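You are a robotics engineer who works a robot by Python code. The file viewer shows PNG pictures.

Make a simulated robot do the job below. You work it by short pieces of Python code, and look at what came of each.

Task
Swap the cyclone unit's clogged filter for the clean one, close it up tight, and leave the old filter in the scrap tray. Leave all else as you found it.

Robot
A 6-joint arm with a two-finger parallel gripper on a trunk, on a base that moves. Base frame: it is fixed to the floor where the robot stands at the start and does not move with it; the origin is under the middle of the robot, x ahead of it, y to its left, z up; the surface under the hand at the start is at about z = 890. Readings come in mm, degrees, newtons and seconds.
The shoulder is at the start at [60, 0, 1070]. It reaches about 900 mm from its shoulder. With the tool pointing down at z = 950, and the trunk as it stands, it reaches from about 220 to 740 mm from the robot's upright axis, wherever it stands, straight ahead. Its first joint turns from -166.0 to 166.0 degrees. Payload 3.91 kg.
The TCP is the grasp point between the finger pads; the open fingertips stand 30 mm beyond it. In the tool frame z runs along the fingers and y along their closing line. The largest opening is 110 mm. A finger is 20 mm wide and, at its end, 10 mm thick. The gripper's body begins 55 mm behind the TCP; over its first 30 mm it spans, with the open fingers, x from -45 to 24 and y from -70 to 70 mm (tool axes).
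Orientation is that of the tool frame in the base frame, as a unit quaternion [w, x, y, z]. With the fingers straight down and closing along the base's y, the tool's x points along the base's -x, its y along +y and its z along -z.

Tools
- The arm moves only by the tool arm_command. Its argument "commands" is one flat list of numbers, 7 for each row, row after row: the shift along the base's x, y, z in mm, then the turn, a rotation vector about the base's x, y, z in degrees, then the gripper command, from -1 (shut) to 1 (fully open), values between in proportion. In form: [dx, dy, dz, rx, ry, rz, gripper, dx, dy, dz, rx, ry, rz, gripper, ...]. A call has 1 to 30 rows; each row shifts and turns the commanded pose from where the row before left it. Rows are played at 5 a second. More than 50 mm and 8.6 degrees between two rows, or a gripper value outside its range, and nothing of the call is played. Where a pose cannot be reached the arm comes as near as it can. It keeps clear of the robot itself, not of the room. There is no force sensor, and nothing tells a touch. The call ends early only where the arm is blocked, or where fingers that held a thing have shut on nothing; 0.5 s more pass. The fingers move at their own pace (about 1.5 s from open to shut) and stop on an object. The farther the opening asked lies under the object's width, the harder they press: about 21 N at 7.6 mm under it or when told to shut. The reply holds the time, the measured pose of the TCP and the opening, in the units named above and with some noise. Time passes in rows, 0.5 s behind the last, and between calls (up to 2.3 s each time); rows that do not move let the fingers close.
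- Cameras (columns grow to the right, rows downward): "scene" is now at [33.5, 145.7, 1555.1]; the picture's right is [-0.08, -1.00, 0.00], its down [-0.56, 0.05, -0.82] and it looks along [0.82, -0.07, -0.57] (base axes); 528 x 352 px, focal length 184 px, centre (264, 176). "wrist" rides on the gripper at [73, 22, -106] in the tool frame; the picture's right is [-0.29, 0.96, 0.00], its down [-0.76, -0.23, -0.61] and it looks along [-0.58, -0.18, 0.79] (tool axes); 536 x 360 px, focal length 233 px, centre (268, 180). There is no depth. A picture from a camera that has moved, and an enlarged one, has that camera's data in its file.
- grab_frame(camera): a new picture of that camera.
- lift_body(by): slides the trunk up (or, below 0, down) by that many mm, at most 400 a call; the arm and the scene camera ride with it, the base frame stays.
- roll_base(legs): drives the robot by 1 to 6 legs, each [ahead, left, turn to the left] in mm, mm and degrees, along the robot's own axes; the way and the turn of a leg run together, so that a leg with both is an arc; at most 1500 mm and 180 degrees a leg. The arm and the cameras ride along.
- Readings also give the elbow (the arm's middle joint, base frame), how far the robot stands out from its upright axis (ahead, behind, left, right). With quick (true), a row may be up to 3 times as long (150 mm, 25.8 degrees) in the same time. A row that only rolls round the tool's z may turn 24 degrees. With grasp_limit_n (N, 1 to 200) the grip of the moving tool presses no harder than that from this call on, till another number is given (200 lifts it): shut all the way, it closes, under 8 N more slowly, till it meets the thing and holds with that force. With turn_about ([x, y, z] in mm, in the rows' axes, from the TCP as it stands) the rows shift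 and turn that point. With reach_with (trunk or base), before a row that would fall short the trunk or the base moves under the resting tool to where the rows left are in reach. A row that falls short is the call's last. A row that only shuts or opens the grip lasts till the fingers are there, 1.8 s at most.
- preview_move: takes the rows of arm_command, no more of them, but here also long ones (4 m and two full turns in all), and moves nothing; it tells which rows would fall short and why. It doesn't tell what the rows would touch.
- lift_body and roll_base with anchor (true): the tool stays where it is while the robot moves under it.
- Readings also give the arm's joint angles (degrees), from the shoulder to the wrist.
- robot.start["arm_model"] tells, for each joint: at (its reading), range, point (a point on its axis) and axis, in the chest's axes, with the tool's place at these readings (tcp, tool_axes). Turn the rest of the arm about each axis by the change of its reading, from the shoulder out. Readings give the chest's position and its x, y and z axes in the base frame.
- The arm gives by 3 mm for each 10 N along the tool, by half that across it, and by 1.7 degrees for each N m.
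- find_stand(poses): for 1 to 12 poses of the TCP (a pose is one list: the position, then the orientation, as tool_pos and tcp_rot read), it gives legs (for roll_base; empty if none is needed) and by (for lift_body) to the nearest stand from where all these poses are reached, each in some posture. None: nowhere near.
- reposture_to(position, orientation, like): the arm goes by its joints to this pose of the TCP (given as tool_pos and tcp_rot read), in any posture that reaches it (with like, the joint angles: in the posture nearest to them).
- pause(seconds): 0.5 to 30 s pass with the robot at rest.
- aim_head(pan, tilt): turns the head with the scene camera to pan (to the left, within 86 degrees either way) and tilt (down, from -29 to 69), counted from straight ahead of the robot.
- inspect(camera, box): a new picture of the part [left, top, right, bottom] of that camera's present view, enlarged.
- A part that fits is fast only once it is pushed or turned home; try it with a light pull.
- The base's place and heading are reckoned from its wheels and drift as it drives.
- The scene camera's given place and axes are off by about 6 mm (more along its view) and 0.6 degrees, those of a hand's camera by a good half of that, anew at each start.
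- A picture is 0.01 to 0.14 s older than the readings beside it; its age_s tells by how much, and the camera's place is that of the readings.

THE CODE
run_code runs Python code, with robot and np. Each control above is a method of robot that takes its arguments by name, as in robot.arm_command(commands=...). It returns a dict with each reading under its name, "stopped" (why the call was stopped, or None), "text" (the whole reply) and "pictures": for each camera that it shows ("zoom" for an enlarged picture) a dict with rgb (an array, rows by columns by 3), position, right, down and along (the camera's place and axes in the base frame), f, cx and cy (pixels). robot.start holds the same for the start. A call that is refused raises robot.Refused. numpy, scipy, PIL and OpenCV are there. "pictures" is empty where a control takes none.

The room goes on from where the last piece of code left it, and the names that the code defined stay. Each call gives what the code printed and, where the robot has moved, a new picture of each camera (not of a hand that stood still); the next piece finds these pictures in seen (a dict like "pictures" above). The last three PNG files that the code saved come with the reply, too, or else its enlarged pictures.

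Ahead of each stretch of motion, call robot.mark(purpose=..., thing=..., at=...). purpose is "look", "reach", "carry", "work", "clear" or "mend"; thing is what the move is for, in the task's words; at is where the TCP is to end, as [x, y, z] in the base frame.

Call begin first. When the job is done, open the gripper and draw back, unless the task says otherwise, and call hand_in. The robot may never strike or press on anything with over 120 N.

Request:
begin()

```text
The code runs in /workdir/runs/start0.
clock: 0.0
tool_pos: [449.1, -117.2, 1201.5]
tcp_rot: [0.0, 0.0, 1.0, 0.0]
grip_width: 110.2
joint angles: [16.9, 15.7, 0.0, 72.8, 0.0, 91.5, -16.9]
elbow: [126.2, -18.8, 1426.9]
trunk travel left (down, up): [-510.0, 80.0]
robot x, y, heading: [0.5, 0.2, 0.0]
stands out: [498.0, 296.0, 296.0, 296.0]
chest position: [0.7, -0.2, 1069.8]
chest axes: [[1.0, 0.0, -0.0005], [0.0, 1.0, -0.0002], [0.0005, 0.0002, 1.0]]
head pan, tilt: [-4.6, 34.5]
at 0 s; pictures: scene, wrist
```

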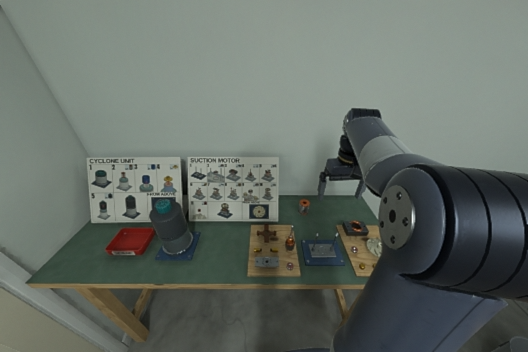

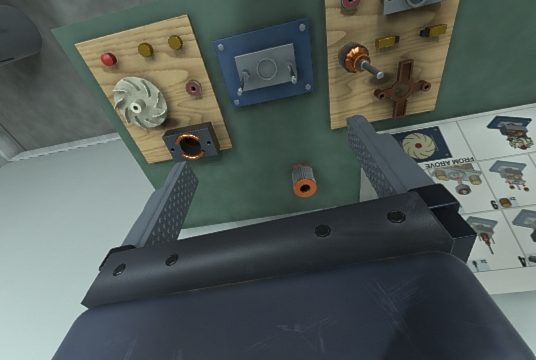

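```python
from PIL import Image
print(robot.start.keys())
print(robot.start['arm_model'])
def zoom(cam, box, name):
    r=robot.inspect(camera=cam, box=box)
    p=r['pictures']['zoom']
    Image.fromarray(p['rgb']).save(name)
    print(p['rgb'].shape, {k:v for k,v in p.items() if k!='rgb'})
    return p
z1=zoom('scene',[84,152,184,226],'z1.png')
z2=zoom('scene',[100,190,210,265],'z2.png')
z3=zoom('scene',[240,190,390,290],'z3.png')
```

```text
dict_keys(['stopped', 'text', 'clock', 'tool_pos', 'tcp_rot', 'grip_width', 'joint angles', 'elbow', 'trunk travel left (down, up)', 'robot x, y, heading', 'stands out', 'chest position', 'chest axes', 'head pan, tilt', 'pictures', 'arm_model'])
{'at': [16.91, 15.71, 0.0, 72.77, 0.0, 91.51, -16.91], 'range': [[-164.0, 164.0], [-84.0, 118.0], [0.0, 0.0], [2.0, 152.0], [-164.0, 164.0], [-115.0, 115.0], [-172.0, 172.0]], 'point': [[59.6, -0.2, -165.4], [59.5, -0.2, 0.2], [87.8, -8.9, 105.3], [126.0, -20.6, 358.7], [229.6, -52.1, 331.6], [448.2, -118.5, 337.8], [448.2, -118.5, 267.8]], 'axis': [[0.0005, 0.0002, -1.0], [0.2908, 0.9568, 0.0003], [0.0, 0.0, 0.0], [0.2908, 0.9568, 0.0003], [0.9564, -0.2907, 0.0268], [0.2908, 0.9568, 0.0003], [0.0005, 0.0001, -1.0]], 'slides': [False, False, False, False, False, False, False], 'tcp': [448.3, -118.5, 132.8], 'tool_axes': [[-1.0, -0.0001, -0.0005], [-0.0001, 1.0, 0.0001], [0.0005, 0.0001, -1.0]]}
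(352, 528, 3) {'position': array([  33.5,  145.7, 1555.1]), 'right': array([-8.010e-02, -9.968e-01,  3.000e-04]), 'down': array([-0.5648,  0.0452, -0.824 ]), 'along': array([ 0.8213, -0.0662, -0.5667]), 'f': 876.6, 'cx': 882.4, 'cy': 114.2, 'age_s': 0.032}
(352, 528, 3) {'position': array([  33.5,  145.7, 1555.1]), 'right': array([-8.010e-02, -9.968e-01,  3.000e-04]), 'down': array([-0.5648,  0.0452, -0.824 ]), 'along': array([ 0.8213, -0.0662, -0.5667]), 'f': 864.9, 'cx': 775.6, 'cy': -65.7, 'age_s': 0.032}
(352, 528, 3) {'position': array([  33.5,  145.7, 1555.1]), 'right': array([-8.010e-02, -9.968e-01,  3.000e-04]), 'down': array([-0.5648,  0.0452, -0.824 ]), 'along': array([ 0.8213, -0.0662, -0.5667]), 'f': 648.7, 'cx': 84.5, 'cy': -49.3, 'age_s': 0.032}
at 0 s; pictures: z1.png, z2.png, z3.png
```

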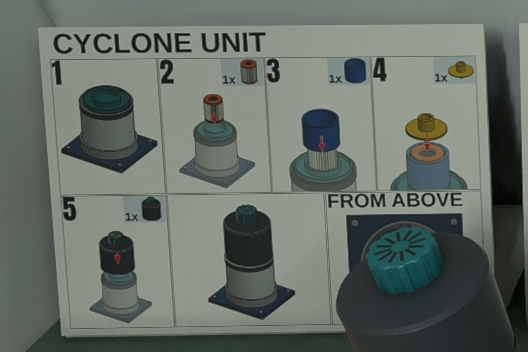

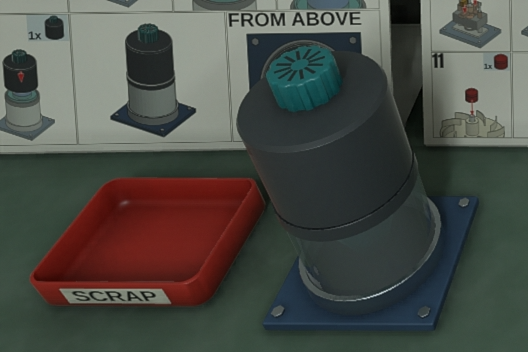

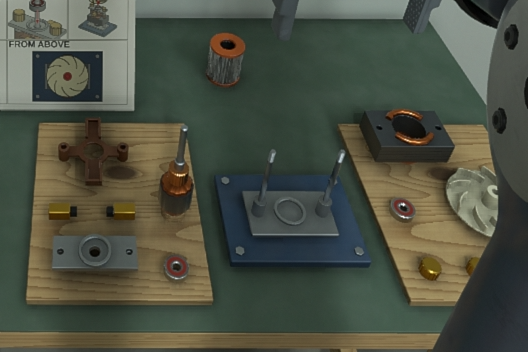

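```python
def zs(cam, box):
    r=robot.inspect(camera=cam, box=box)
    return r['pictures']['zoom']
def mosaic(ps,name,nc=2):
    ims=[p['rgb'] if isinstance(p,dict) else p for p in ps]
    h=max(i.shape[0] for i in ims); w=max(i.shape[1] for i in ims)
    nr=(len(ims)+nc-1)//nc
    M=np.zeros((nr*h,nc*w,3),np.uint8)
    for k,i in enumerate(ims):
        M[(k//nc)*h:(k//nc)*h+i.shape[0],(k%nc)*w:(k%nc)*w+i.shape[1]]=i
    Image.fromarray(M).save(name)
a=[zs('scene',b) for b in ([88,160,140,195],[132,160,184,195],[88,190,140,225],[132,188,184,223])]
mosaic(a,'m1.png')
b=[zs('scene',[285,193,324,219]),zs('wrist',[275,158,335,202]),zs('scene',[185,152,285,225]),zs('scene',[140,192,210,262])]
mosaic(b,'m2.png')
```

```text
at 0 s; pictures: m1.png, m2.png
```

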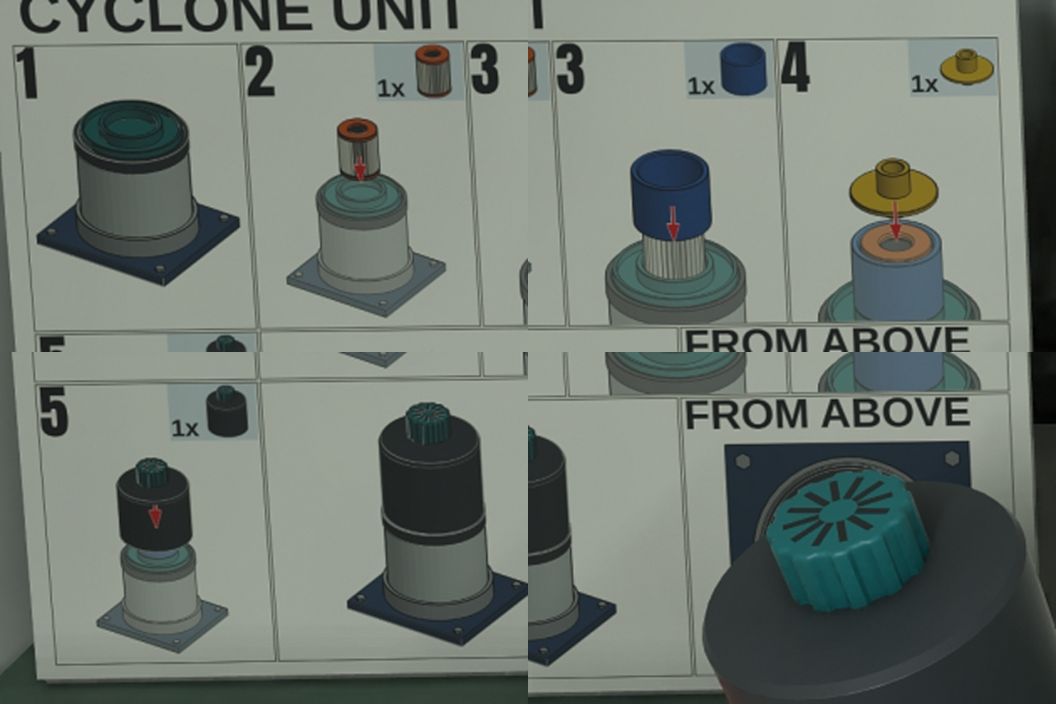

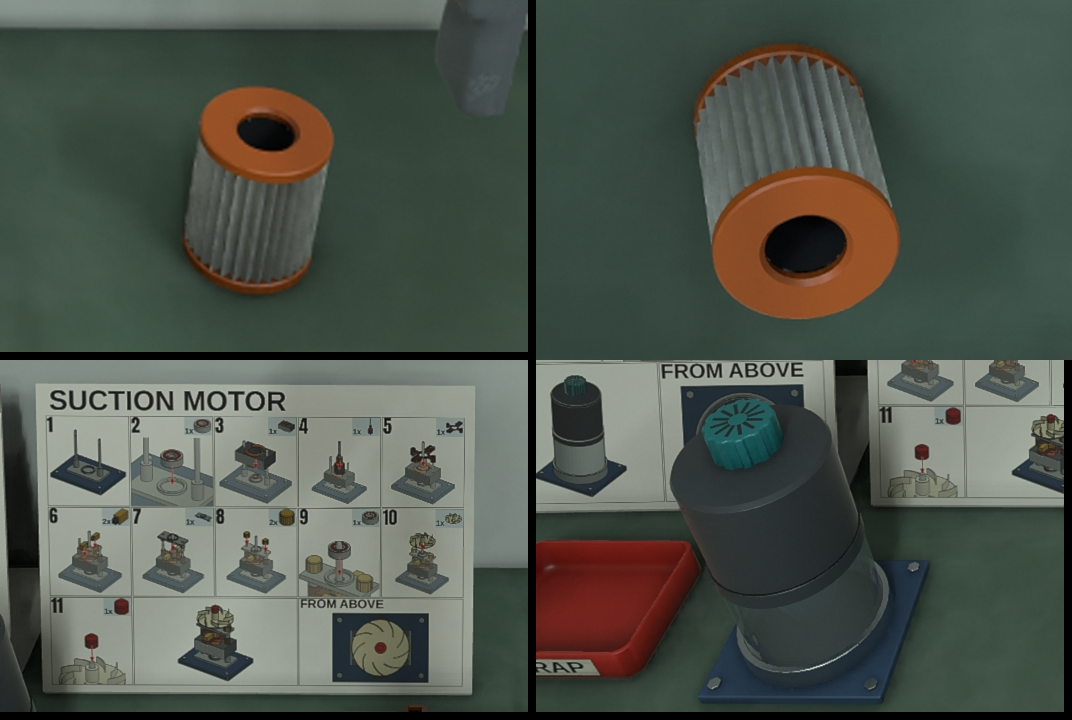

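```python
def ray(p,u,v):
    d=np.array(p['along'])+np.array(p['right'])*(u-p['cx'])/p['f']+np.array(p['down'])*(v-p['cy'])/p['f']
    return np.array(p['position'],float), d/np.linalg.norm(d)
def onz(p,u,v,z):
    o,d=ray(p,u,v); return o+d*(z-o[2])/d[2]
def proj(p,X):
    X=np.atleast_2d(X)-np.array(p['position'])
    w=X@np.array(p['along'])
    return np.stack([p['cx']+p['f']*(X@np.array(p['right']))/w, p['cy']+p['f']*(X@np.array(p['down']))/w],1)
def tri(obs):
    A=np.zeros((3,3));B=np.zeros(3)
    rs=[ray(*o) for o in obs]
    for o,d in rs:
        M=np.eye(3)-np.outer(d,d);A+=M;B+=M@o
    X=np.linalg.solve(A,B)
    return X,[np.linalg.norm(np.cross(X-o,d)) for o,d in rs]
np.set_printoptions(precision=2,suppress=True)
print(tri([(b[0],267,132),(b[1],805-536,245)]))
# bolts of the motor's plate
S=robot.start['pictures']['scene'];W=robot.start['pictures']['wrist']
print({k:v for k,v in W.items() if k!='rgb'})
c=[zs('scene',[295,232,355,272]),zs('wrist',[200,10,340,110]),zs('scene',[148,228,208,268]),zs('scene',[100,222,160,262])]
mosaic(c,'m1.png')
d=[zs('scene',[143,192,188,222]),zs('scene',[145,215,199,251]),zs('scene',[0,180,260,352]),zs('scene',[200,180,460,352])]
mosaic(d,'m2.png')
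```

```text
(array([ 703.81, -113.41,  919.28]), [np.float64(1.3140227945704734), np.float64(1.3140227945703735)])
{'position': array([ 376.5,  -96.3, 1308.5]), 'right': array([0.29, 0.96, 0.  ]), 'down': array([ 0.76, -0.23,  0.61]), 'along': array([ 0.58, -0.18, -0.79]), 'f': 233.3, 'cx': 268.0, 'cy': 180.0, 'age_s': 0.045}
at 0 s; pictures: m1.png, m2.png
```

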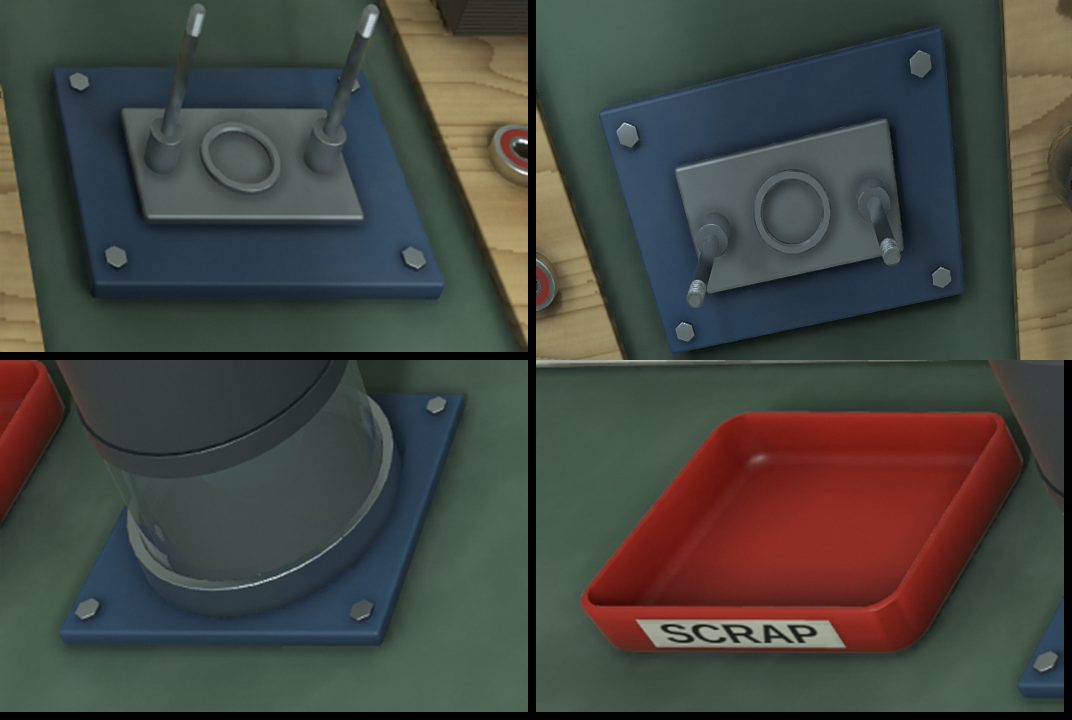

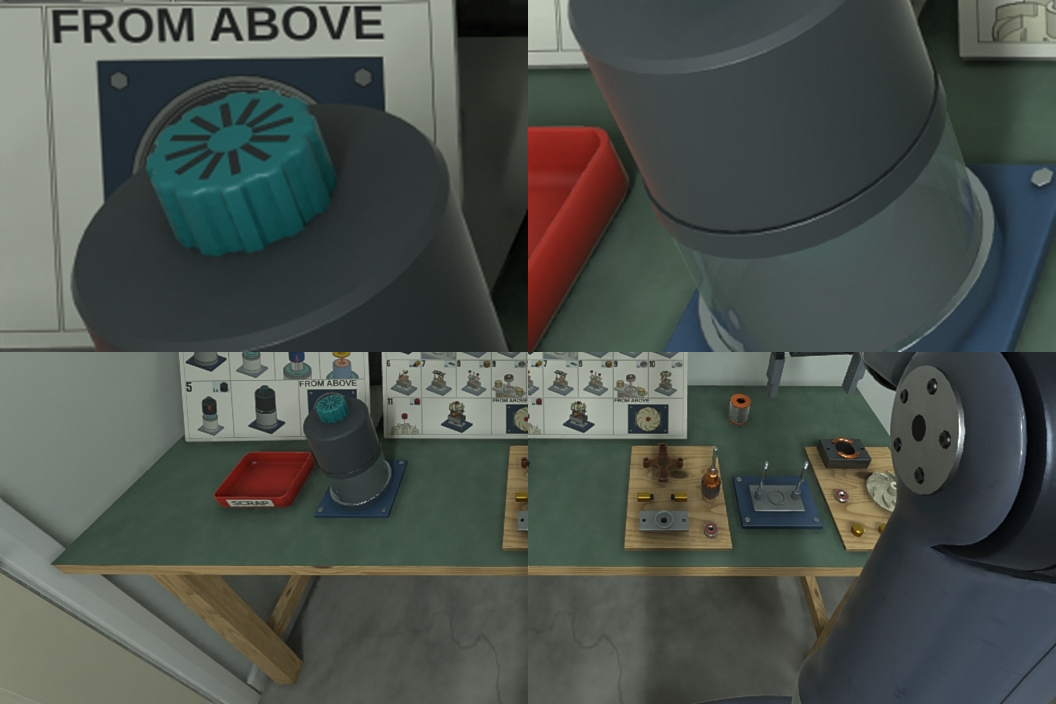

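```python
for s,w in [((79,81),(941,277)),((116,256),(920,63)),((414,257),(627,134)),((240,157),(792,211))]:
    print(tri([(c[0],*s),(c[1],w[0]-536,w[1])]))
for z in (872,880,884):
    print(z,[onz(c[2],u,v-360,z) for u,v in [(87,608),(361,609),(436,404)]])
print('tray',[onz(c[3],u-536,v-360,895) for u,v in [(578,606),(890,606),(1010,412),(737,412)]])
print('table',[onz(S,u,v,870) for u,v in [(27,283),(200,284),(360,284),(290,196),(360,196),(92,223),(183,222),(279,222),(248,276),(249,225)]])
print(ray(d[0],229,138))
```

```text
(array([512.26, -64.11, 876.67]), [np.float64(1.3741267230255638), np.float64(1.3741267230255891)])
(array([421.41, -56.16, 878.6 ]), [np.float64(1.7086339433387614), np.float64(1.7086339433387174)])
(array([ 409.87, -187.22,  878.26]), [np.float64(1.0601017723175863), np.float64(1.0601017723175035)])
(array([ 460.71, -125.35,  883.82]), [np.float64(1.1647980737784758), np.float64(1.1647980737784982)])
872 [array([492.43, 535.02, 872.  ]), array([481.96, 410.6 , 872.  ]), array([595.09, 401.11, 872.  ])]
880 [array([487.05, 530.46, 880.  ]), array([476.71, 407.49, 880.  ]), array([588.51, 398.12, 880.  ])]
884 [array([484.36, 528.18, 884.  ]), array([474.08, 405.94, 884.  ]), array([585.22, 396.62, 884.  ])]
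tray [array([521.7 , 743.69, 895.  ]), array([510.4 , 602.69, 895.  ]), array([620.17, 593.68, 895.  ]), array([631.27, 732.27, 895.  ])]
table [array([424.32, 959.5 , 870.  ]), array([371.68, 345.71, 870.  ]), array([ 326.37, -219.2 ,  870.  ]), array([815.33, -65.15, 870.  ]), array([ 783.69, -460.6 ,  870.  ]), array([696.48, 917.62, 870.  ]), array([668.08, 485.53, 870.  ]), array([631.2 ,  25.02, 870.  ]), array([386.11, 176.02, 870.  ]), array([624.31, 169.19, 870.  ])]
(array([  33.5,  145.7, 1555.1]), array([ 0.68,  0.43, -0.6 ]))
at 0 s; pictures: none, as the robot has not moved
```

```python
from scipy.optimize import least_squares
from scipy.spatial.transform import Rotation as Rot
import cv2
def circ_on_z(p,pts,z):
    P=np.array([onz(p,u,v,z)[:2] for u,v in pts])
    A=np.c_[2*P,np.ones(len(P))];s=np.linalg.lstsq(A,(P**2).sum(1),rcond=None)[0]
    r=np.sqrt(s[2]+s[0]**2+s[1]**2)
    return s[:2],r,np.abs(np.linalg.norm(P-s[:2],axis=1)-r).max()
def ring(p,pts,axis):
    f=lambda z: circ_on_z(p,pts,z[0])[0]-axis
    z=least_squares(f,[1000.]).x[0]
    return z,circ_on_z(p,pts,z)
ax=(onz(c[2],87,608-360,878)+onz(c[2],436,404-360,878))[:2]/2
print(ax)
print('knob top',ring(d[0],[(148,165),(160,130),(200,103),(250,90),(295,97),(311,120),(290,160),(240,186),(185,192)],ax))
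print('cover top',ring(d[0],[(78,270),(100,215),(350,105),(410,125),(438,175),(400,250),(300,315),(200,337),(110,322)],ax))
print('seam',ring(d[1],[(650-528,195),(680-528,220),(740-528,232),(820-528,216),(890-528,170),(930-528,120),(937-528,85)],ax))
print('filter top',circ_on_z(b[0],[(201,125),(215,99),(260,87),(310,102),(333,138),(318,168),(275,179),(225,163)],919))
print('filter bottom',ring(b[0],[(184,245),(200,272),(225,287),(255,293),(290,286),(310,265)],np.array(circ_on_z(b[0],[(201,125),(215,99),(260,87),(310,102),(333,138),(318,168),(275,179),(225,163)],919)[0])))
q=[0,0,1,0]
print(robot.find_stand(poses=[[704,-113,905]+q,[704,-113,1020]+q,[539,465,1230]+q,[575,670,910]+q,[575,670,1100]+q,[430,260,900]+q])['text'])
e=[zs('scene',b_) for b_ in ([88,167,116,192],[112,167,140,192],[90,196,120,222],[222,183,262,203])]
mosaic(e,'m1.png')
for u,v in [(87,158),(181,157),(188,156),(279,157)]:
    o,dd=ray(S,u,v)
    print([o+dd*(x-o[0])/dd[0] for x in (680,720,760)])
```

```text
[539.27 465.23]
knob top (np.float64(1105.6285887400304), (array([540.29, 463.61]), np.float64(22.752895263840937), np.float64(0.7730902920639302)))
cover top (np.float64(1074.2689579471958), (array([540.51, 463.25]), np.float64(50.32209844870187), np.float64(0.6997374809398025)))
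seam (np.float64(983.38697009578), (array([540.1 , 463.91]), np.float64(54.05036541591661), np.float64(0.6100988077635137)))
filter top (array([ 702.47, -113.84]), np.float64(24.63680811279512), np.float64(0.6356467271535635))
filter bottom (np.float64(859.3499877118301), (array([ 702.56, -113.61]), np.float64(24.2570230195032), np.float64(0.10438766387192189)))
legs: [[150.0, 225.0, 0.0]]
by: 0.0
[array([ 680.  ,  746.98, 1225.19]), array([ 720.  ,  784.18, 1204.78]), array([ 760.  ,  821.38, 1184.37])]
[array([ 680.  ,  412.64, 1214.84]), array([ 720.  ,  429.16, 1193.79]), array([ 760.  ,  445.67, 1172.74])]
[array([ 680.  ,  385.73, 1218.02]), array([ 720.  ,  400.58, 1197.16]), array([ 760.  ,  415.43, 1176.3 ])]
[array([ 680.  ,   33.15, 1198.36]), array([ 720.  ,   26.18, 1176.29]), array([ 760.  ,   19.22, 1154.22])]
at 0 s; pictures: scene, wrist, m1.png
```

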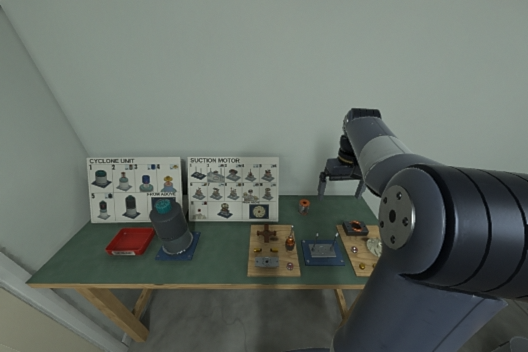

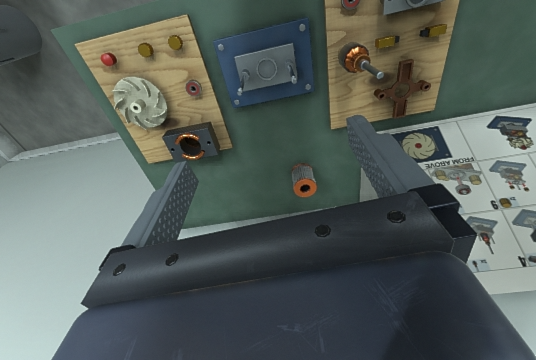

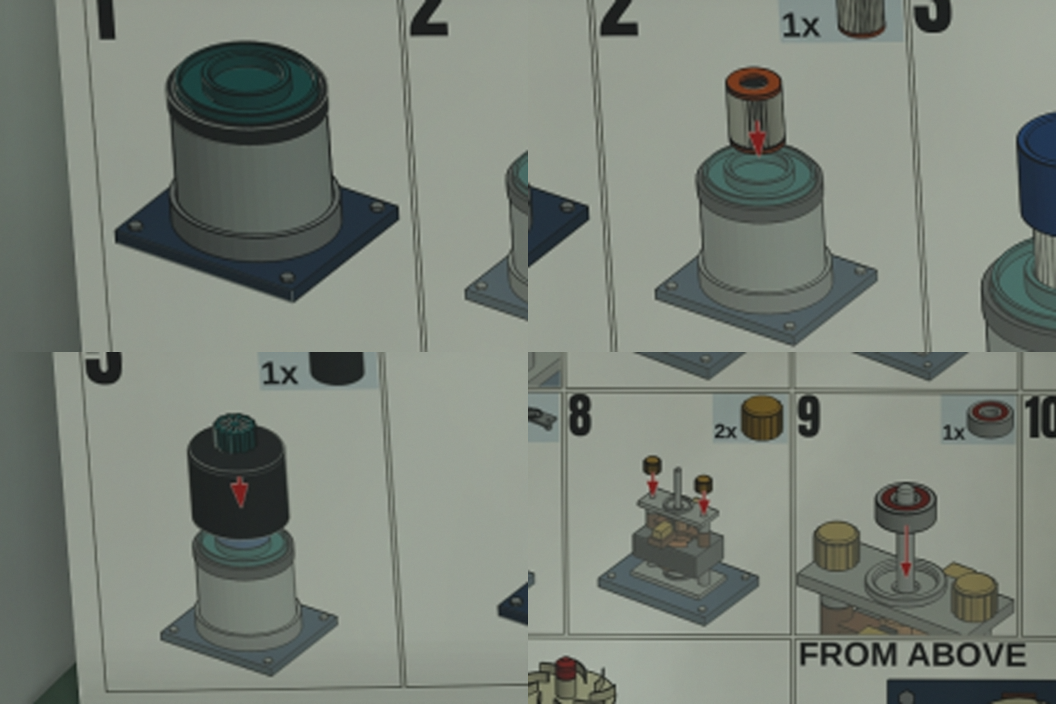

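```python
robot.mark(purpose="reach", thing="cyclone unit's cover", at=[539,465,1120])
def show(r):
    print({k:r[k] for k in ('stopped','clock','tool_pos','tcp_rot','grip_width','joint angles','robot x, y, heading','chest position') if k in r})
r=robot.roll_base(legs=[[90,225,0]]); show(r)
r=robot.aim_head(pan=8,tilt=48); show(r)
S2=robot.grab_frame(camera='scene')['pictures']['scene']
print(proj(S2,[[539,465,1105],[539,465,870],[704,-113,919]]))
```

```text
{'stopped': None, 'clock': 1.8, 'tool_pos': [539.2, 102.6, 1201.6], 'tcp_rot': [-0.001, 0.004, 1.0, 0.0], 'grip_width': 110.2, 'joint angles': [16.9, 15.8, 0.0, 72.7, 0.0, 91.5, -16.9], 'robot x, y, heading': [86.4, 223.1, -0.3], 'chest position': [89.5, 222.9, 1069.0]}
{'stopped': None, 'clock': 3.0, 'tool_pos': [538.2, 101.7, 1200.1], 'tcp_rot': [-0.001, 0.004, 1.0, 0.0], 'grip_width': 110.2, 'joint angles': [16.9, 15.8, 0.0, 72.8, 0.0, 91.5, -16.9], 'robot x, y, heading': [86.4, 223.3, -0.3], 'chest position': [89.7, 223.4, 1069.0]}
[[257.76 166.05]
 [259.14 205.35]
 [395.55 182.26]]
at 3 s; pictures: scene, wrist
```

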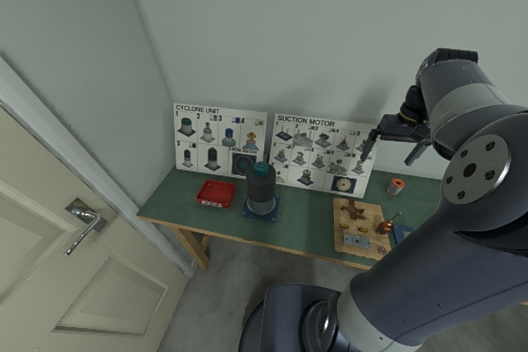

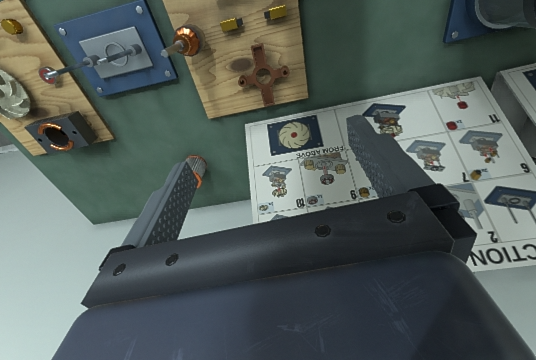

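```python
g=[zs('scene',[235,155,287,190]),zs('scene',[232,187,290,226]),zs('scene',[188,175,248,215]),zs('scene',[375,172,417,200])]
mosaic(g,'m1.png')
h=[zs('wrist',[436,0,536,67]),zs('scene',[222,148,267,178]),zs('scene',[172,112,222,145]),zs('scene',[218,116,268,149])]
mosaic(h,'m2.png')
print(g[0]['position'],h[0]['position'])
```

```text
[ 113.9  387.5 1534.4] [ 468.3  124.9 1307.4]
at 3 s; pictures: m1.png, m2.png
```

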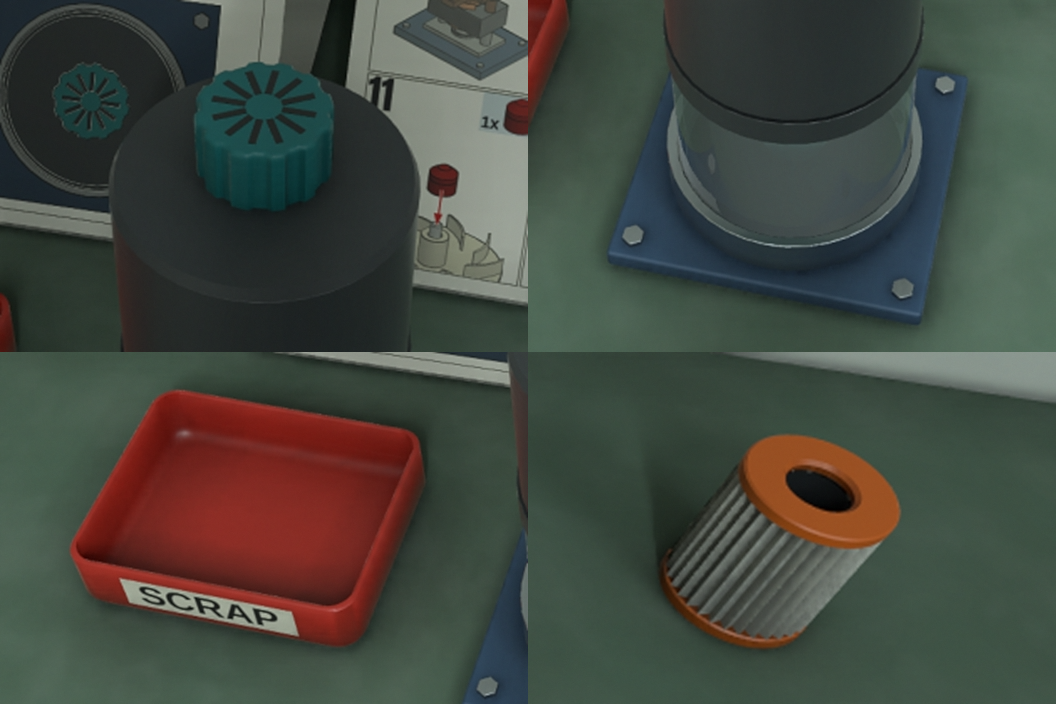

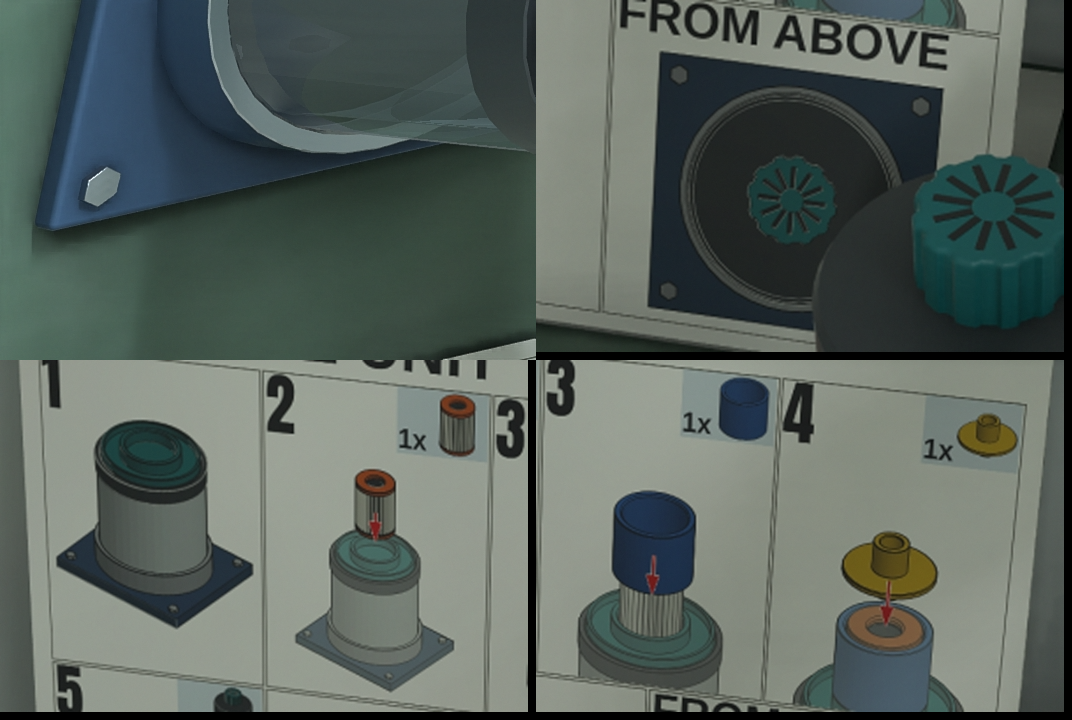

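```python
print(tri([(g[1],945-528,84),(h[0],102,186)]))
for z in (872,878):
    B=[onz(g[1],u-528,v,z) for u,v in [(632,235),(902,288),(945,84)]]
    print(z,B,(B[0]+B[2])/2)
    ax2=((B[0]+B[2])/2)[:2]
    o,dd=ray(g[0],264,106); print('knob',o+dd*(ax2[0]-o[0])/dd[0])
print('knob 2 views',tri([(g[0],264,106),(d[0],229,138)]))
print('filter',onz(g[3],822-528,488-352,919),tri([(g[3],822-528,488-352),(b[0],267,132)]))
print('tray',[onz(g[2],u,v-352,890) for u,v in [(68,555),(355,613),(425,430),(165,388)]])
W2=seen['wrist']
print('board corner',tri([(W2,246,124),(S2,364,198)]))
```

```text
(array([592.91, 390.65, 877.55]), [np.float64(1.766838533280262), np.float64(1.7668385332802816)])
872 [array([492.39, 523.73, 872.  ]), array([481.98, 399.57, 872.  ]), array([595.04, 389.79, 872.  ])] [543.72 456.76 872.  ]
knob [ 543.72  454.97 1104.05]
878 [array([488.96, 522.49, 878.  ]), array([478.65, 399.46, 878.  ]), array([590.69, 389.77, 878.  ])] [539.82 456.13 878.  ]
knob [ 539.82  454.35 1107.95]
knob 2 views (array([ 523.  ,  452.04, 1123.18]), [np.float64(1.1590859209250928), np.float64(1.1590859209250586)])
filter [ 702.24 -124.08  919.  ] (array([ 679.86, -104.93,  941.38]), [np.float64(0.7157780017388261), np.float64(0.7157780017389913)])
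tray [array([526.48, 735.31, 890.  ]), array([512.64, 589.31, 890.  ]), array([625.9 , 582.63, 890.  ]), array([635.8 , 725.14, 890.  ])]
board corner (array([634.08,  23.14, 878.38]), [np.float64(4.575746355057742), np.float64(4.575746355057551)])
at 3 s; pictures: none, as the robot has not moved
```

```python
def Rq(q): return Rot.from_quat([q[1],q[2],q[3],q[0]])
R0=Rq([0,0,1,0])
def rv(q): return (Rq(q)*R0.inv()).as_rotvec(degrees=True)
def gcmd(w): return float(np.clip(w/55.-1,-1,1))
def meas(n=6):
    rs=[robot.grab_frame(camera='wrist') for i in range(n)]
    if 'tool_pos' not in rs[0]: return rs[0].keys()
    P=np.array([r['tool_pos'] for r in rs]);Q=np.array([rv(r['tcp_rot']) for r in rs])
    return P.mean(0),P.std(0),Q.mean(0),np.mean([r['grip_width'] for r in rs])
print(meas())
cur=np.array([538.7,102.1,1200.9,-0.4,110.])  # commanded x,y,z,yaw,opening
def rows_to(pts):
    global cur
    rows=[];p=cur.copy()
    for q in pts:
        q=np.array(q,float);dq=q-p
        rows+= [dq[0],dq[1],dq[2],0,0,dq[3],gcmd(q[4])];p=q
    return [float(x) for x in rows],p
def plan(wps,step=40.,astep=8.,blend=0.,ease=True):
    W=[cur.copy()]+[np.array(w,float) for w in wps]
    pts=[W[0]]
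    for i in range(1,len(W)-1):
        a_,b_,c_=W[i-1],W[i],W[i+1]
        l1=np.linalg.norm((b_-a_)[:3]);l2=np.linalg.norm((c_-b_)[:3])
        bl=blend[i-1] if np.ndim(blend) else blend
        if bl>0 and l1>1e-6 and l2>1e-6:
            s=b_+(a_-b_)*min(bl/l1,.5);e_=b_+(c_-b_)*min(bl/l2,.5)
            pts+=[(1-t)**2*s+2*t*(1-t)*b_+t*t*e_ for t in np.linspace(0,1,12)]
        else: pts.append(b_)
    pts.append(W[-1]);pts=np.array(pts)
    dl=np.maximum(np.linalg.norm(np.diff(pts[:,:3],axis=0),axis=1)/step,np.abs(np.diff(pts[:,3]))/astep)+1e-9
    s=np.r_[0,np.cumsum(dl)];L=s[-1]
    n=1
    while True:
        v=np.ones(n)
        if ease and n>=3: v[0]=v[-1]=.5
        if v.sum()>=L-1e-6: break
        n+=1
    t=np.cumsum(v)/v.sum()*L
    return np.stack([np.interp(t,s,pts[:,k]) for k in range(5)],1)
def play(pts,**kw):
    global cur,last
    for i in range(0,len(pts),30):
        rows,p=rows_to(pts[i:i+30])
        last=r=robot.arm_command(commands=rows,**kw);cur=p
        print('cmd',cur,'| at',r['tool_pos'],rv(r['tcp_rot']),'w',r['grip_width'],'t',r['clock'],'stopped',r['stopped'])
        if r['stopped']: print(r['text']);break
    return r
def go(*wps,step=40.,astep=8.,blend=0.,**kw): return play(plan(wps,step,astep,blend),**kw)
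def prev(*wps):
    rows,p=rows_to(wps);print(robot.preview_move(commands=rows)['text'])
prev([541,455,1160,0,80],[541,455,1240,0,80],[570,660,1100,0,80],[570,660,910,0,80],[520,100,1100,0,80],[703,-123,1020,0,80],[703,-123,905,0,80])
robot.mark(purpose="reach", thing="cyclone unit's cover", at=[541,455,1113])
r=go([541,400,1195,0,85],[541,455,1160,0,75],blend=40,step=45)
```

```text
dict_keys(['stopped', 'text', 'taken', 'pictures'])
every row is in reach
cmd [ 541.  455. 1160.    0.   75.] | at [540.3, 453.7, 1162.5] [ 0.    0.11 -0.23] w 74.8 t 6.1 stopped None
at 6 s; pictures: scene, wrist
```

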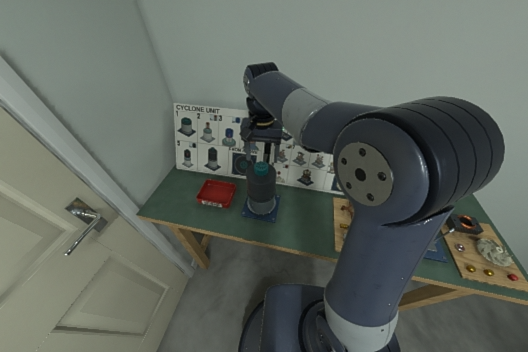

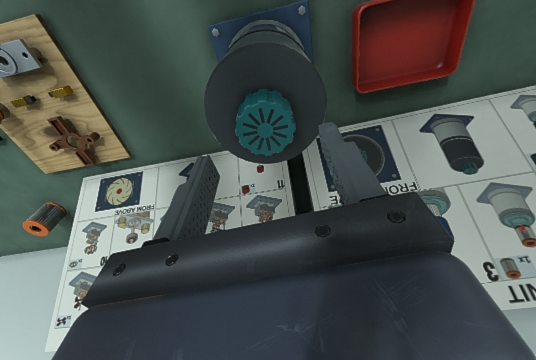

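```python
k=[zs('wrist',[220,90,310,160]),zs('wrist',[195,0,330,90]),zs('wrist',[0,188,90,248]),zs('scene',[225,130,300,180])]
mosaic(k,'m1.png')
for p in k: print(p['position'],p['along'])
print([robot.grab_frame(camera='wrist')['pictures']['wrist']['position'] for i in range(5)])
print(last['text'])
W3=seen['wrist']
```

```text
[ 468.7  475.8 1267.7] [ 0.58 -0.18 -0.8 ]
[ 468.7  475.8 1267.7] [ 0.58 -0.18 -0.8 ]
[ 468.7  475.8 1267.7] [ 0.58 -0.18 -0.8 ]
[ 114.   388.6 1534.3] [ 0.66  0.09 -0.74]
[array([ 468.7,  475.8, 1267.7]), array([ 468.7,  475.8, 1267.7]), array([ 468.7,  475.8, 1267.7]), array([ 468.7,  475.8, 1267.7]), array([ 468.7,  475.8, 1267.7])]
clock: 6.1
tool_pos: [540.3, 453.7, 1162.5]
tcp_rot: [-0.001, 0.002, 1.0, 0.0]
grip_width: 74.8
joint angles: [-30.9, 23.8, 0.0, 69.0, 0.1, 87.3, 30.7]
elbow: [252.6, 282.6, 1414.2]
joints allow a turn about the tool's z of: [140.0, -200.0]
trunk travel left (down, up): [-510.0, 80.0]
robot x, y, heading: [86.4, 223.2, -0.3]
stands out: [503.0, 296.0, 296.0, 296.0]
chest position: [90.0, 224.9, 1070.0]
chest axes: [[1.0, -0.0066, -0.0005], [0.0066, 1.0, -0.0009], [0.0005, 0.0009, 1.0]]
head pan, tilt: [8.0, 47.9]
at 6 s; pictures: m1.png
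```

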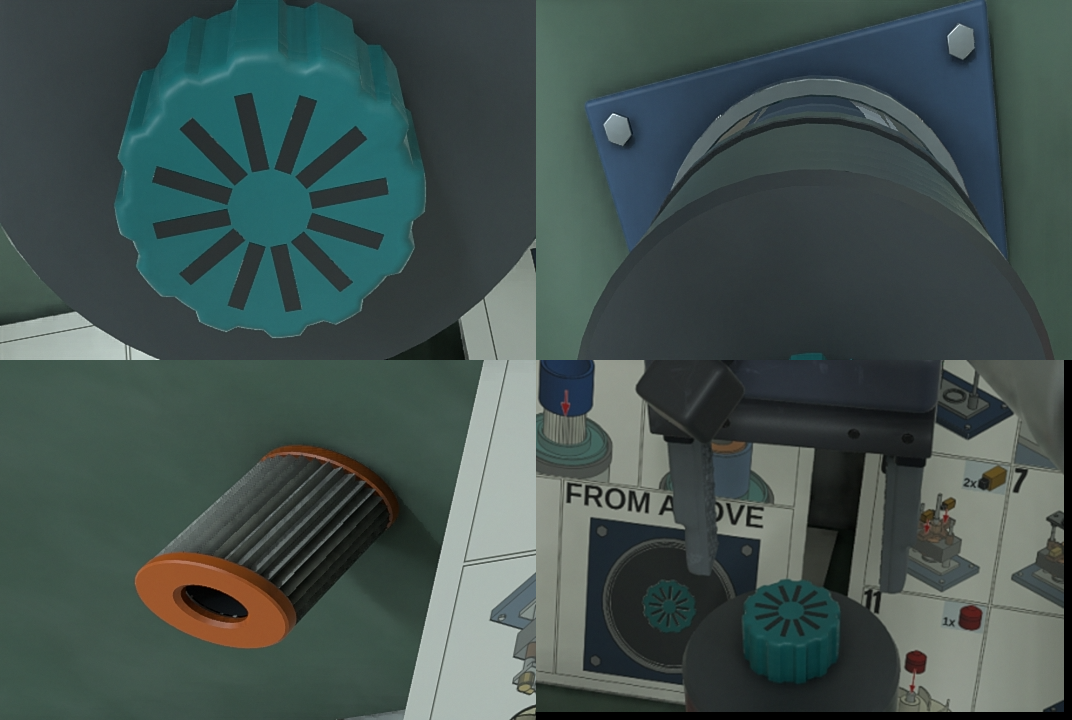

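```python
print('knob',tri([(k[0],270,207),(k[3],791-536,609-360)]))
for z in (1095,1100,1105,1110): print(onz(k[0],270,207,z))
print('bolts',tri([(k[1],618-536,130),(g[1],902-528,288)]),tri([(k[1],961-536,41),(g[1],632-528,235)]))
for z in (868,872,878):
    A_=onz(k[1],618-536,130,z);B_=onz(k[1],961-536,41,z);v=B_-A_
    print(z,A_,B_,np.linalg.norm(v),(A_+B_)/2+np.array([v[1],-v[0],0])/np.linalg.norm(v)*56.5)
print('filter',tri([(k[2],213,600-360),(g[3],822-528,488-352)]))
def overlay(p,sets,col=(255,255,0)):
    im=np.ascontiguousarray(p['rgb']).copy()
    for X in sets:
        for u,v in proj(p,X): cv2.circle(im,(int(round(u)),int(round(v))),1,col,-1)
    return im
def circle(x,y,z,r,n=48):
    t=np.linspace(0,2*np.pi,n,endpoint=False);return np.c_[x+r*np.cos(t),y+r*np.sin(t),np.full(n,z)]
def tips(r):
    w=r['grip_width']/2;P=[]
    for s in (-1,1):
        for x in np.linspace(-10,10,11): P+=[[x,s*w,30],[x,s*(w+10),30]]
        for z in np.linspace(-50,30,17): P+=[[10,s*w,z],[-10,s*w,z]]
    return Rq(r['tcp_rot']).apply(P)+r['tool_pos']
t_=[zs('wrist',[150,140,260,214]),zs('wrist',[290,110,400,184]),seen['wrist'],k[3]]
mosaic([overlay(p,[tips(last)]) for p in t_],'m1.png')
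```

```text
knob (array([ 537.64,  453.12, 1111.65]), [np.float64(1.0971707032493034), np.float64(1.0971707032494682)])
[ 545.73  449.63 1095.  ]
[ 543.5   450.39 1100.  ]
[ 541.27  451.15 1105.  ]
[ 539.04  451.91 1110.  ]
bolts (array([478.19, 397.16, 881.07]), [np.float64(2.4990658624438), np.float64(2.4990658624439686)]) (array([489.42, 519.57, 877.91]), [np.float64(2.952041520229864), np.float64(2.952041520229722)])
868 [479.52 392.07 868.  ] [490.51 517.7  868.  ] 126.10728703720555 [541.3  449.96 868.  ]
872 [479.41 392.91 872.  ] [490.29 517.28 872.  ] 124.84526765229477 [541.14 450.17 872.  ]
878 [479.25 394.16 878.  ] [489.96 516.65 878.  ] 122.95223857492869 [540.89 450.48 878.  ]
filter (array([ 689.62, -112.95,  932.9 ]), [np.float64(0.5009853545182519), np.float64(0.500985354518677)])
at 6 s; pictures: m1.png
```

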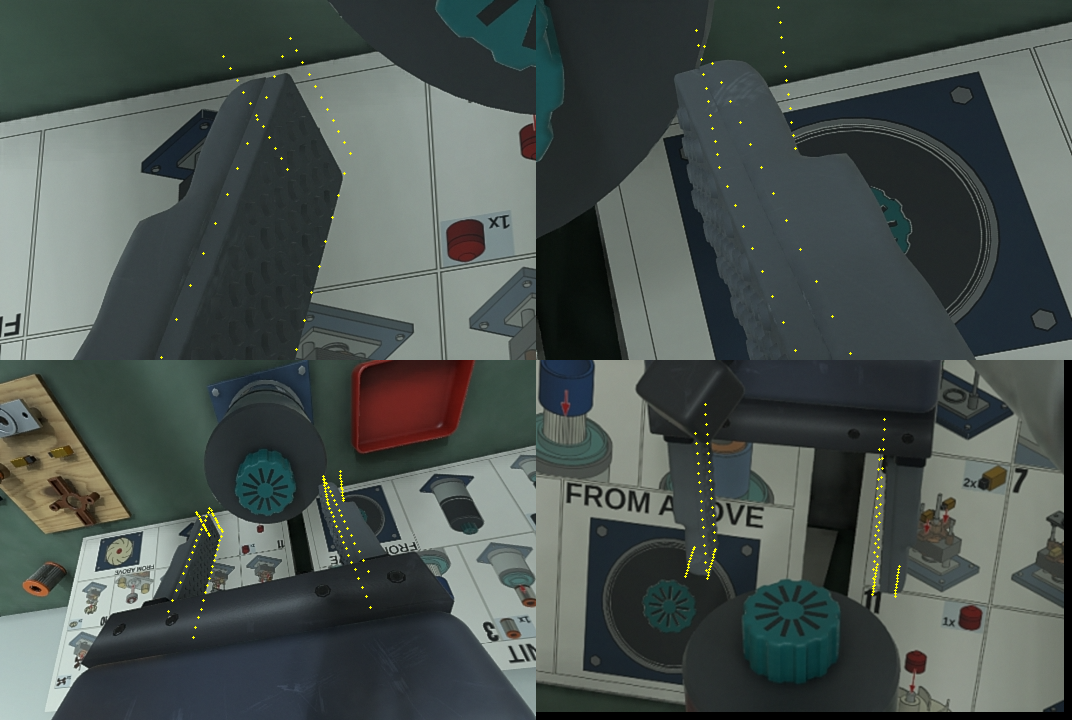

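```python
def enh(im,g=0.6):
    return (255*(im/255.)**g).astype(np.uint8)
def big(p,name,s=2,g=1.,sets=None):
    im=cv2.resize(enh(p['rgb'],g),None,fx=s,fy=s,interpolation=cv2.INTER_CUBIC)
    if sets is not None:
        for X in sets:
            for u,v in proj(p,X): cv2.circle(im,(int(round(u*s)),int(round(v*s))),1,(255,255,0),-1)
    Image.fromarray(im).save(name)
big(t_[0],'a.png',g=.7);big(t_[1],'b.png',g=.7)
k4=zs('scene',[240,145,285,175]);big(k4,'c.png',g=.7)
r3=last
```

```text
at 6 s; pictures: a.png, b.png, c.png
```

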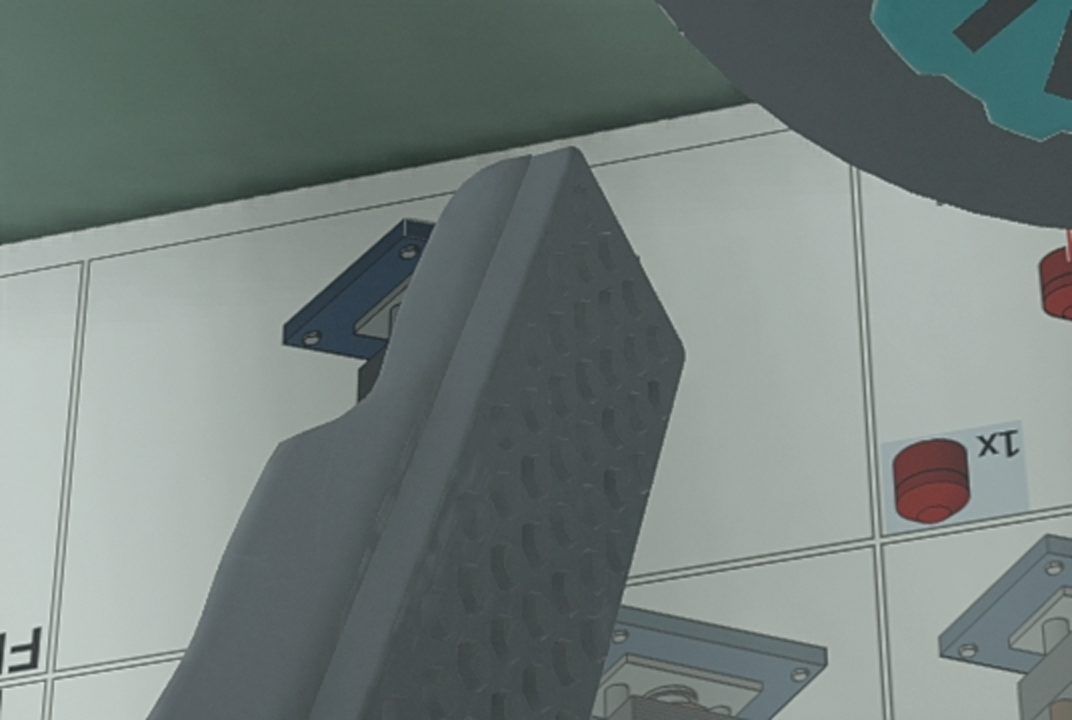

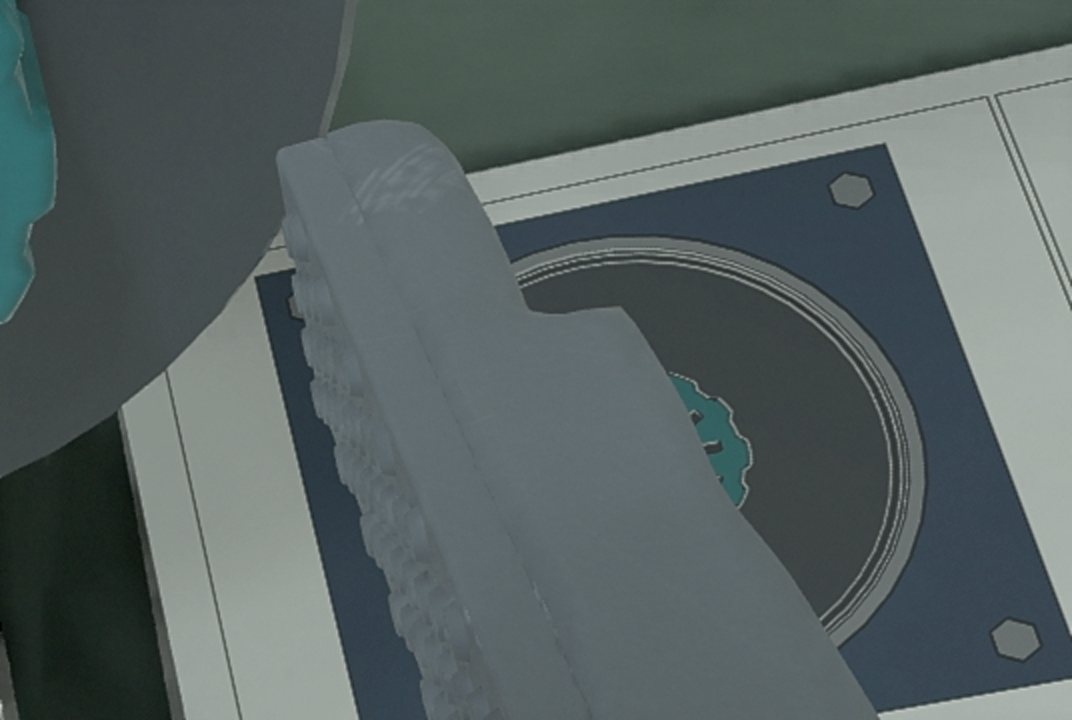

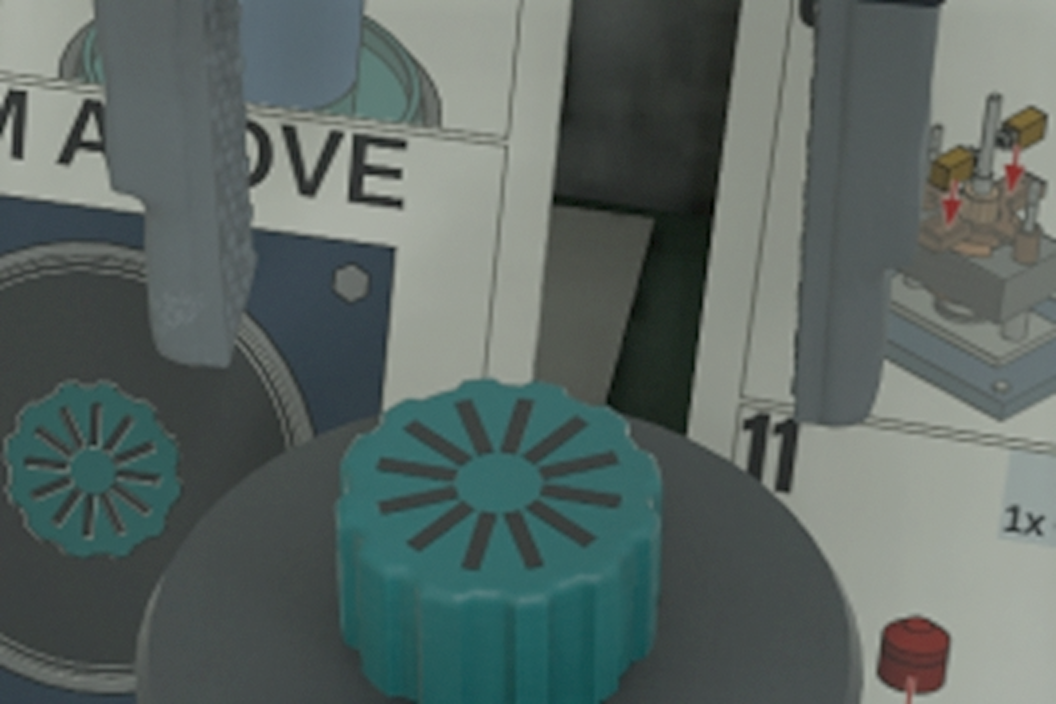

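```python
OBS=[] # (cam, stop, pic, name, u, v)
def ob(cam,stop,p,name,u,v): OBS.append((cam,stop,{k_:v_ for k_,v_ in p.items() if k_!='rgb'},name,u,v))
for n,(s,w) in enumerate([((79,81),(941,277)),((116,256),(920,63)),((414,257),(627,134)),((240,157),(792,211))]):
    ob('s',0,c[0],'m%d'%n,*s);ob('w',0,c[1],'m%d'%n,w[0]-536,w[1])
ob('s',0,b[0],'filt',267,132);ob('w',0,b[1],'filt',804-536,248)
ob('s',0,c[2],'b0',87,248);ob('s',0,c[2],'b1',361,249);ob('s',0,c[2],'b2',436,44);ob('s',0,d[0],'knob',229,138)
ob('s',2,g[0],'knob',264,106);ob('s',2,g[1],'b0',104,235);ob('s',2,g[1],'b1',374,288);ob('s',2,g[1],'b2',417,84);ob('s',2,g[3],'filt',294,136)
ob('w',2,h[0],'b2',103,186)
ob('w',3,k[0],'knob',270,207);ob('w',3,k[1],'b1',82,130);ob('w',3,k[1],'b0',425,41);ob('w',3,k[2],'filt',212,242)
ob('s',3,k4,'knob',249.5,241)
ob('w',3,t_[0],(1,-1),288.5,72);ob('w',3,t_[0],(-1,-1),343,176);ob('w',3,t_[1],(1,1),137,75)
ob('s',3,k4,(1,1),114.5,184);ob('s',3,k4,(1,-1),397,211);ob('s',3,k4,(-1,1),128,130)
ST={0:robot.start,3:r3}
def camfix(p,x6,dp=np.zeros(3),dr=np.zeros(3)):
    M=np.c_[p['right'],p['down'],p['along']]
    M2=Rot.from_rotvec(dr,degrees=True).as_matrix()@M@Rot.from_rotvec(x6[3:],degrees=True).as_matrix()
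    q=dict(p);q.update(position=np.array(p['position'])+M@x6[:3]+dp,right=M2[:,0],down=M2[:,1],along=M2[:,2]);return q
def bundle(verbose=True):
    global CW,CS,SOL
    P={'w':(np.zeros(6),[3,3,4,.35,.35,.35]),'s':(np.zeros(6),[5,5,8,.6,.6,.6]),'odo':(np.zeros(3),[10,10,1]),
       'fin':(np.array([10.,0,30]),[.5,.7,1.]),'unit':(np.array([540,455,876,1106,-4.8,56.5,61.5]),[1e3]*7)}
    for cam,stop,p,name,u,v in OBS:
        P[(cam,stop)]=(np.zeros(6),[.6,.6,.6,.1,.1,.1])
        if isinstance(name,str) and name not in('knob','b0','b1','b2','b3') and name not in P: P[name]=(onz(p,u,v,900),[1e3]*3)
    keys=list(P);x0=np.concatenate([P[k_][0] for k_ in keys]);sg=np.concatenate([P[k_][1] for k_ in keys])
    idx={};i=0
    for k_ in keys: idx[k_]=slice(i,i+len(P[k_][0]));i+=len(P[k_][0])
    def res(x):
        V={k_:x[idx[k_]] for k_ in keys};out=[];U=V['unit']
        for cam,stop,p,name,u,v in OBS:
            e=V[(cam,stop)];q=camfix(p,V[cam],e[:3],e[3:])
            if isinstance(name,tuple):
                r=ST[stop];F=V['fin']
                X=Rq(r['tcp_rot']).apply([name[0]*F[0],name[1]*(r['grip_width']/2+F[1]),F[2]])+r['tool_pos']
                X=X+V[('w',stop)][:3]*.5
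            elif name=='knob': X=np.array([U[0],U[1],U[3]])
            elif name in('b0','b1','b2','b3'):
                sx,sy={'b0':(-1,1),'b1':(-1,-1),'b2':(1,-1),'b3':(1,1)}[name]
                X=U[:3]+Rot.from_euler('z',U[4],degrees=True).apply([sx*U[5],sy*U[6],0])
            else: X=V[name]
            if stop==0: X=Rot.from_euler('z',V['odo'][2],degrees=True).apply(X)+[V['odo'][0],V['odo'][1],0]
            out+=list((proj(q,X)[0]-[u,v])/1.5)
        return np.r_[out,(x-x0)/sg]
    s=least_squares(res,x0);C=np.sqrt(np.diag(np.linalg.inv(s.jac.T@s.jac)))
    SOL={k_:s.x[idx[k_]] for k_ in keys};CW=SOL['w'];CS=SOL['s']
    for k_ in keys: print(k_,SOL[k_],'+-',C[idx[k_]])
    print(s.cost,np.abs(s.fun[:2*len(OBS)]).max())
bundle()
```

```text
w [ 0.77 -3.79 -7.32  0.01  0.37 -0.24] +- [0.49 0.74 1.36 0.13 0.14 0.13]
s [-4.86  1.21  7.36  0.09  0.28 -0.32] +- [1.7  2.49 3.27 0.22 0.16 0.15]
odo [-0.95 -1.42  0.02] +- [1.77 2.76 0.18]
fin [ 9.82  0.38 30.01] +- [0.16 0.27 0.95]
unit [ 532.83  455.58  890.9  1113.22   -4.64   54.93   59.96] +- [0.68 0.38 1.92 1.33 0.23 0.4  0.34]
('s', 0) [ 0.01 -0.09  0.08 -0.04 -0.02 -0.02] +- [0.59 0.58 0.57 0.08 0.08 0.09]
m0 [501.92 -57.96 897.34] +- [1.82 2.49 3.27]
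('w', 0) [-0.    0.1  -0.08  0.02  0.01  0.  ] +- [0.59 0.58 0.58 0.1  0.09 0.1 ]
m1 [414.65 -50.65 898.34] +- [1.65 2.43 3.03]
m2 [ 403.71 -176.78  899.63] +- [1.99 3.18 3.46]
m3 [ 452.39 -117.07  904.73] +- [1.84 2.81 3.36]
filt [ 687.43 -105.12  938.15] +- [1.75 2.81 2.17]
('s', 2) [-0.07  0.09 -0.06  0.02  0.01 -0.01] +- [0.57 0.56 0.56 0.08 0.07 0.08]
('w', 2) [-0.12 -0.03 -0.05 -0.01  0.03  0.01] +- [0.57 0.58 0.59 0.09 0.09 0.1 ]
('w', 3) [ 0.04 -0.05  0.17  0.   -0.05  0.02] +- [0.57 0.58 0.57 0.09 0.09 0.09]
('s', 3) [ 0.03  0.07 -0.06  0.    0.02  0.02] +- [0.58 0.56 0.58 0.09 0.08 0.09]
10.34530055589487 1.9470370497405156
at 6 s; pictures: none, as the robot has not moved
```

```python
robot.mark(purpose="reach", thing="cyclone unit's cover", at=[534,456,1119])
r4=go([534.5,456,1145,0,66],[534.5,456,1126,0,60],blend=8,step=20)
k5=[zs('wrist',[190,100,340,200]),zs('scene',[240,150,285,180])]
big(k5[0],'a.png',g=.7);big(k5[1],'b.png',g=.7);print(k5[0]['position'],k5[1]['position'],r4['joint angles'],r4['chest position'])
```

```text
cmd [ 534.5  456.  1126.     0.    60. ] | at [534.4, 454.1, 1129.7] [-0.11  0.11 -0.23] w 59.9 t 7.0 stopped None
[ 462.1  477.2 1234.4] [ 113.9  388.6 1534.3] [-31.3, 24.0, 0.0, 74.6, 0.1, 81.6, 31.2] [89.9, 224.9, 1070.0]
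at 7 s; pictures: scene, wrist, a.png, b.png
```

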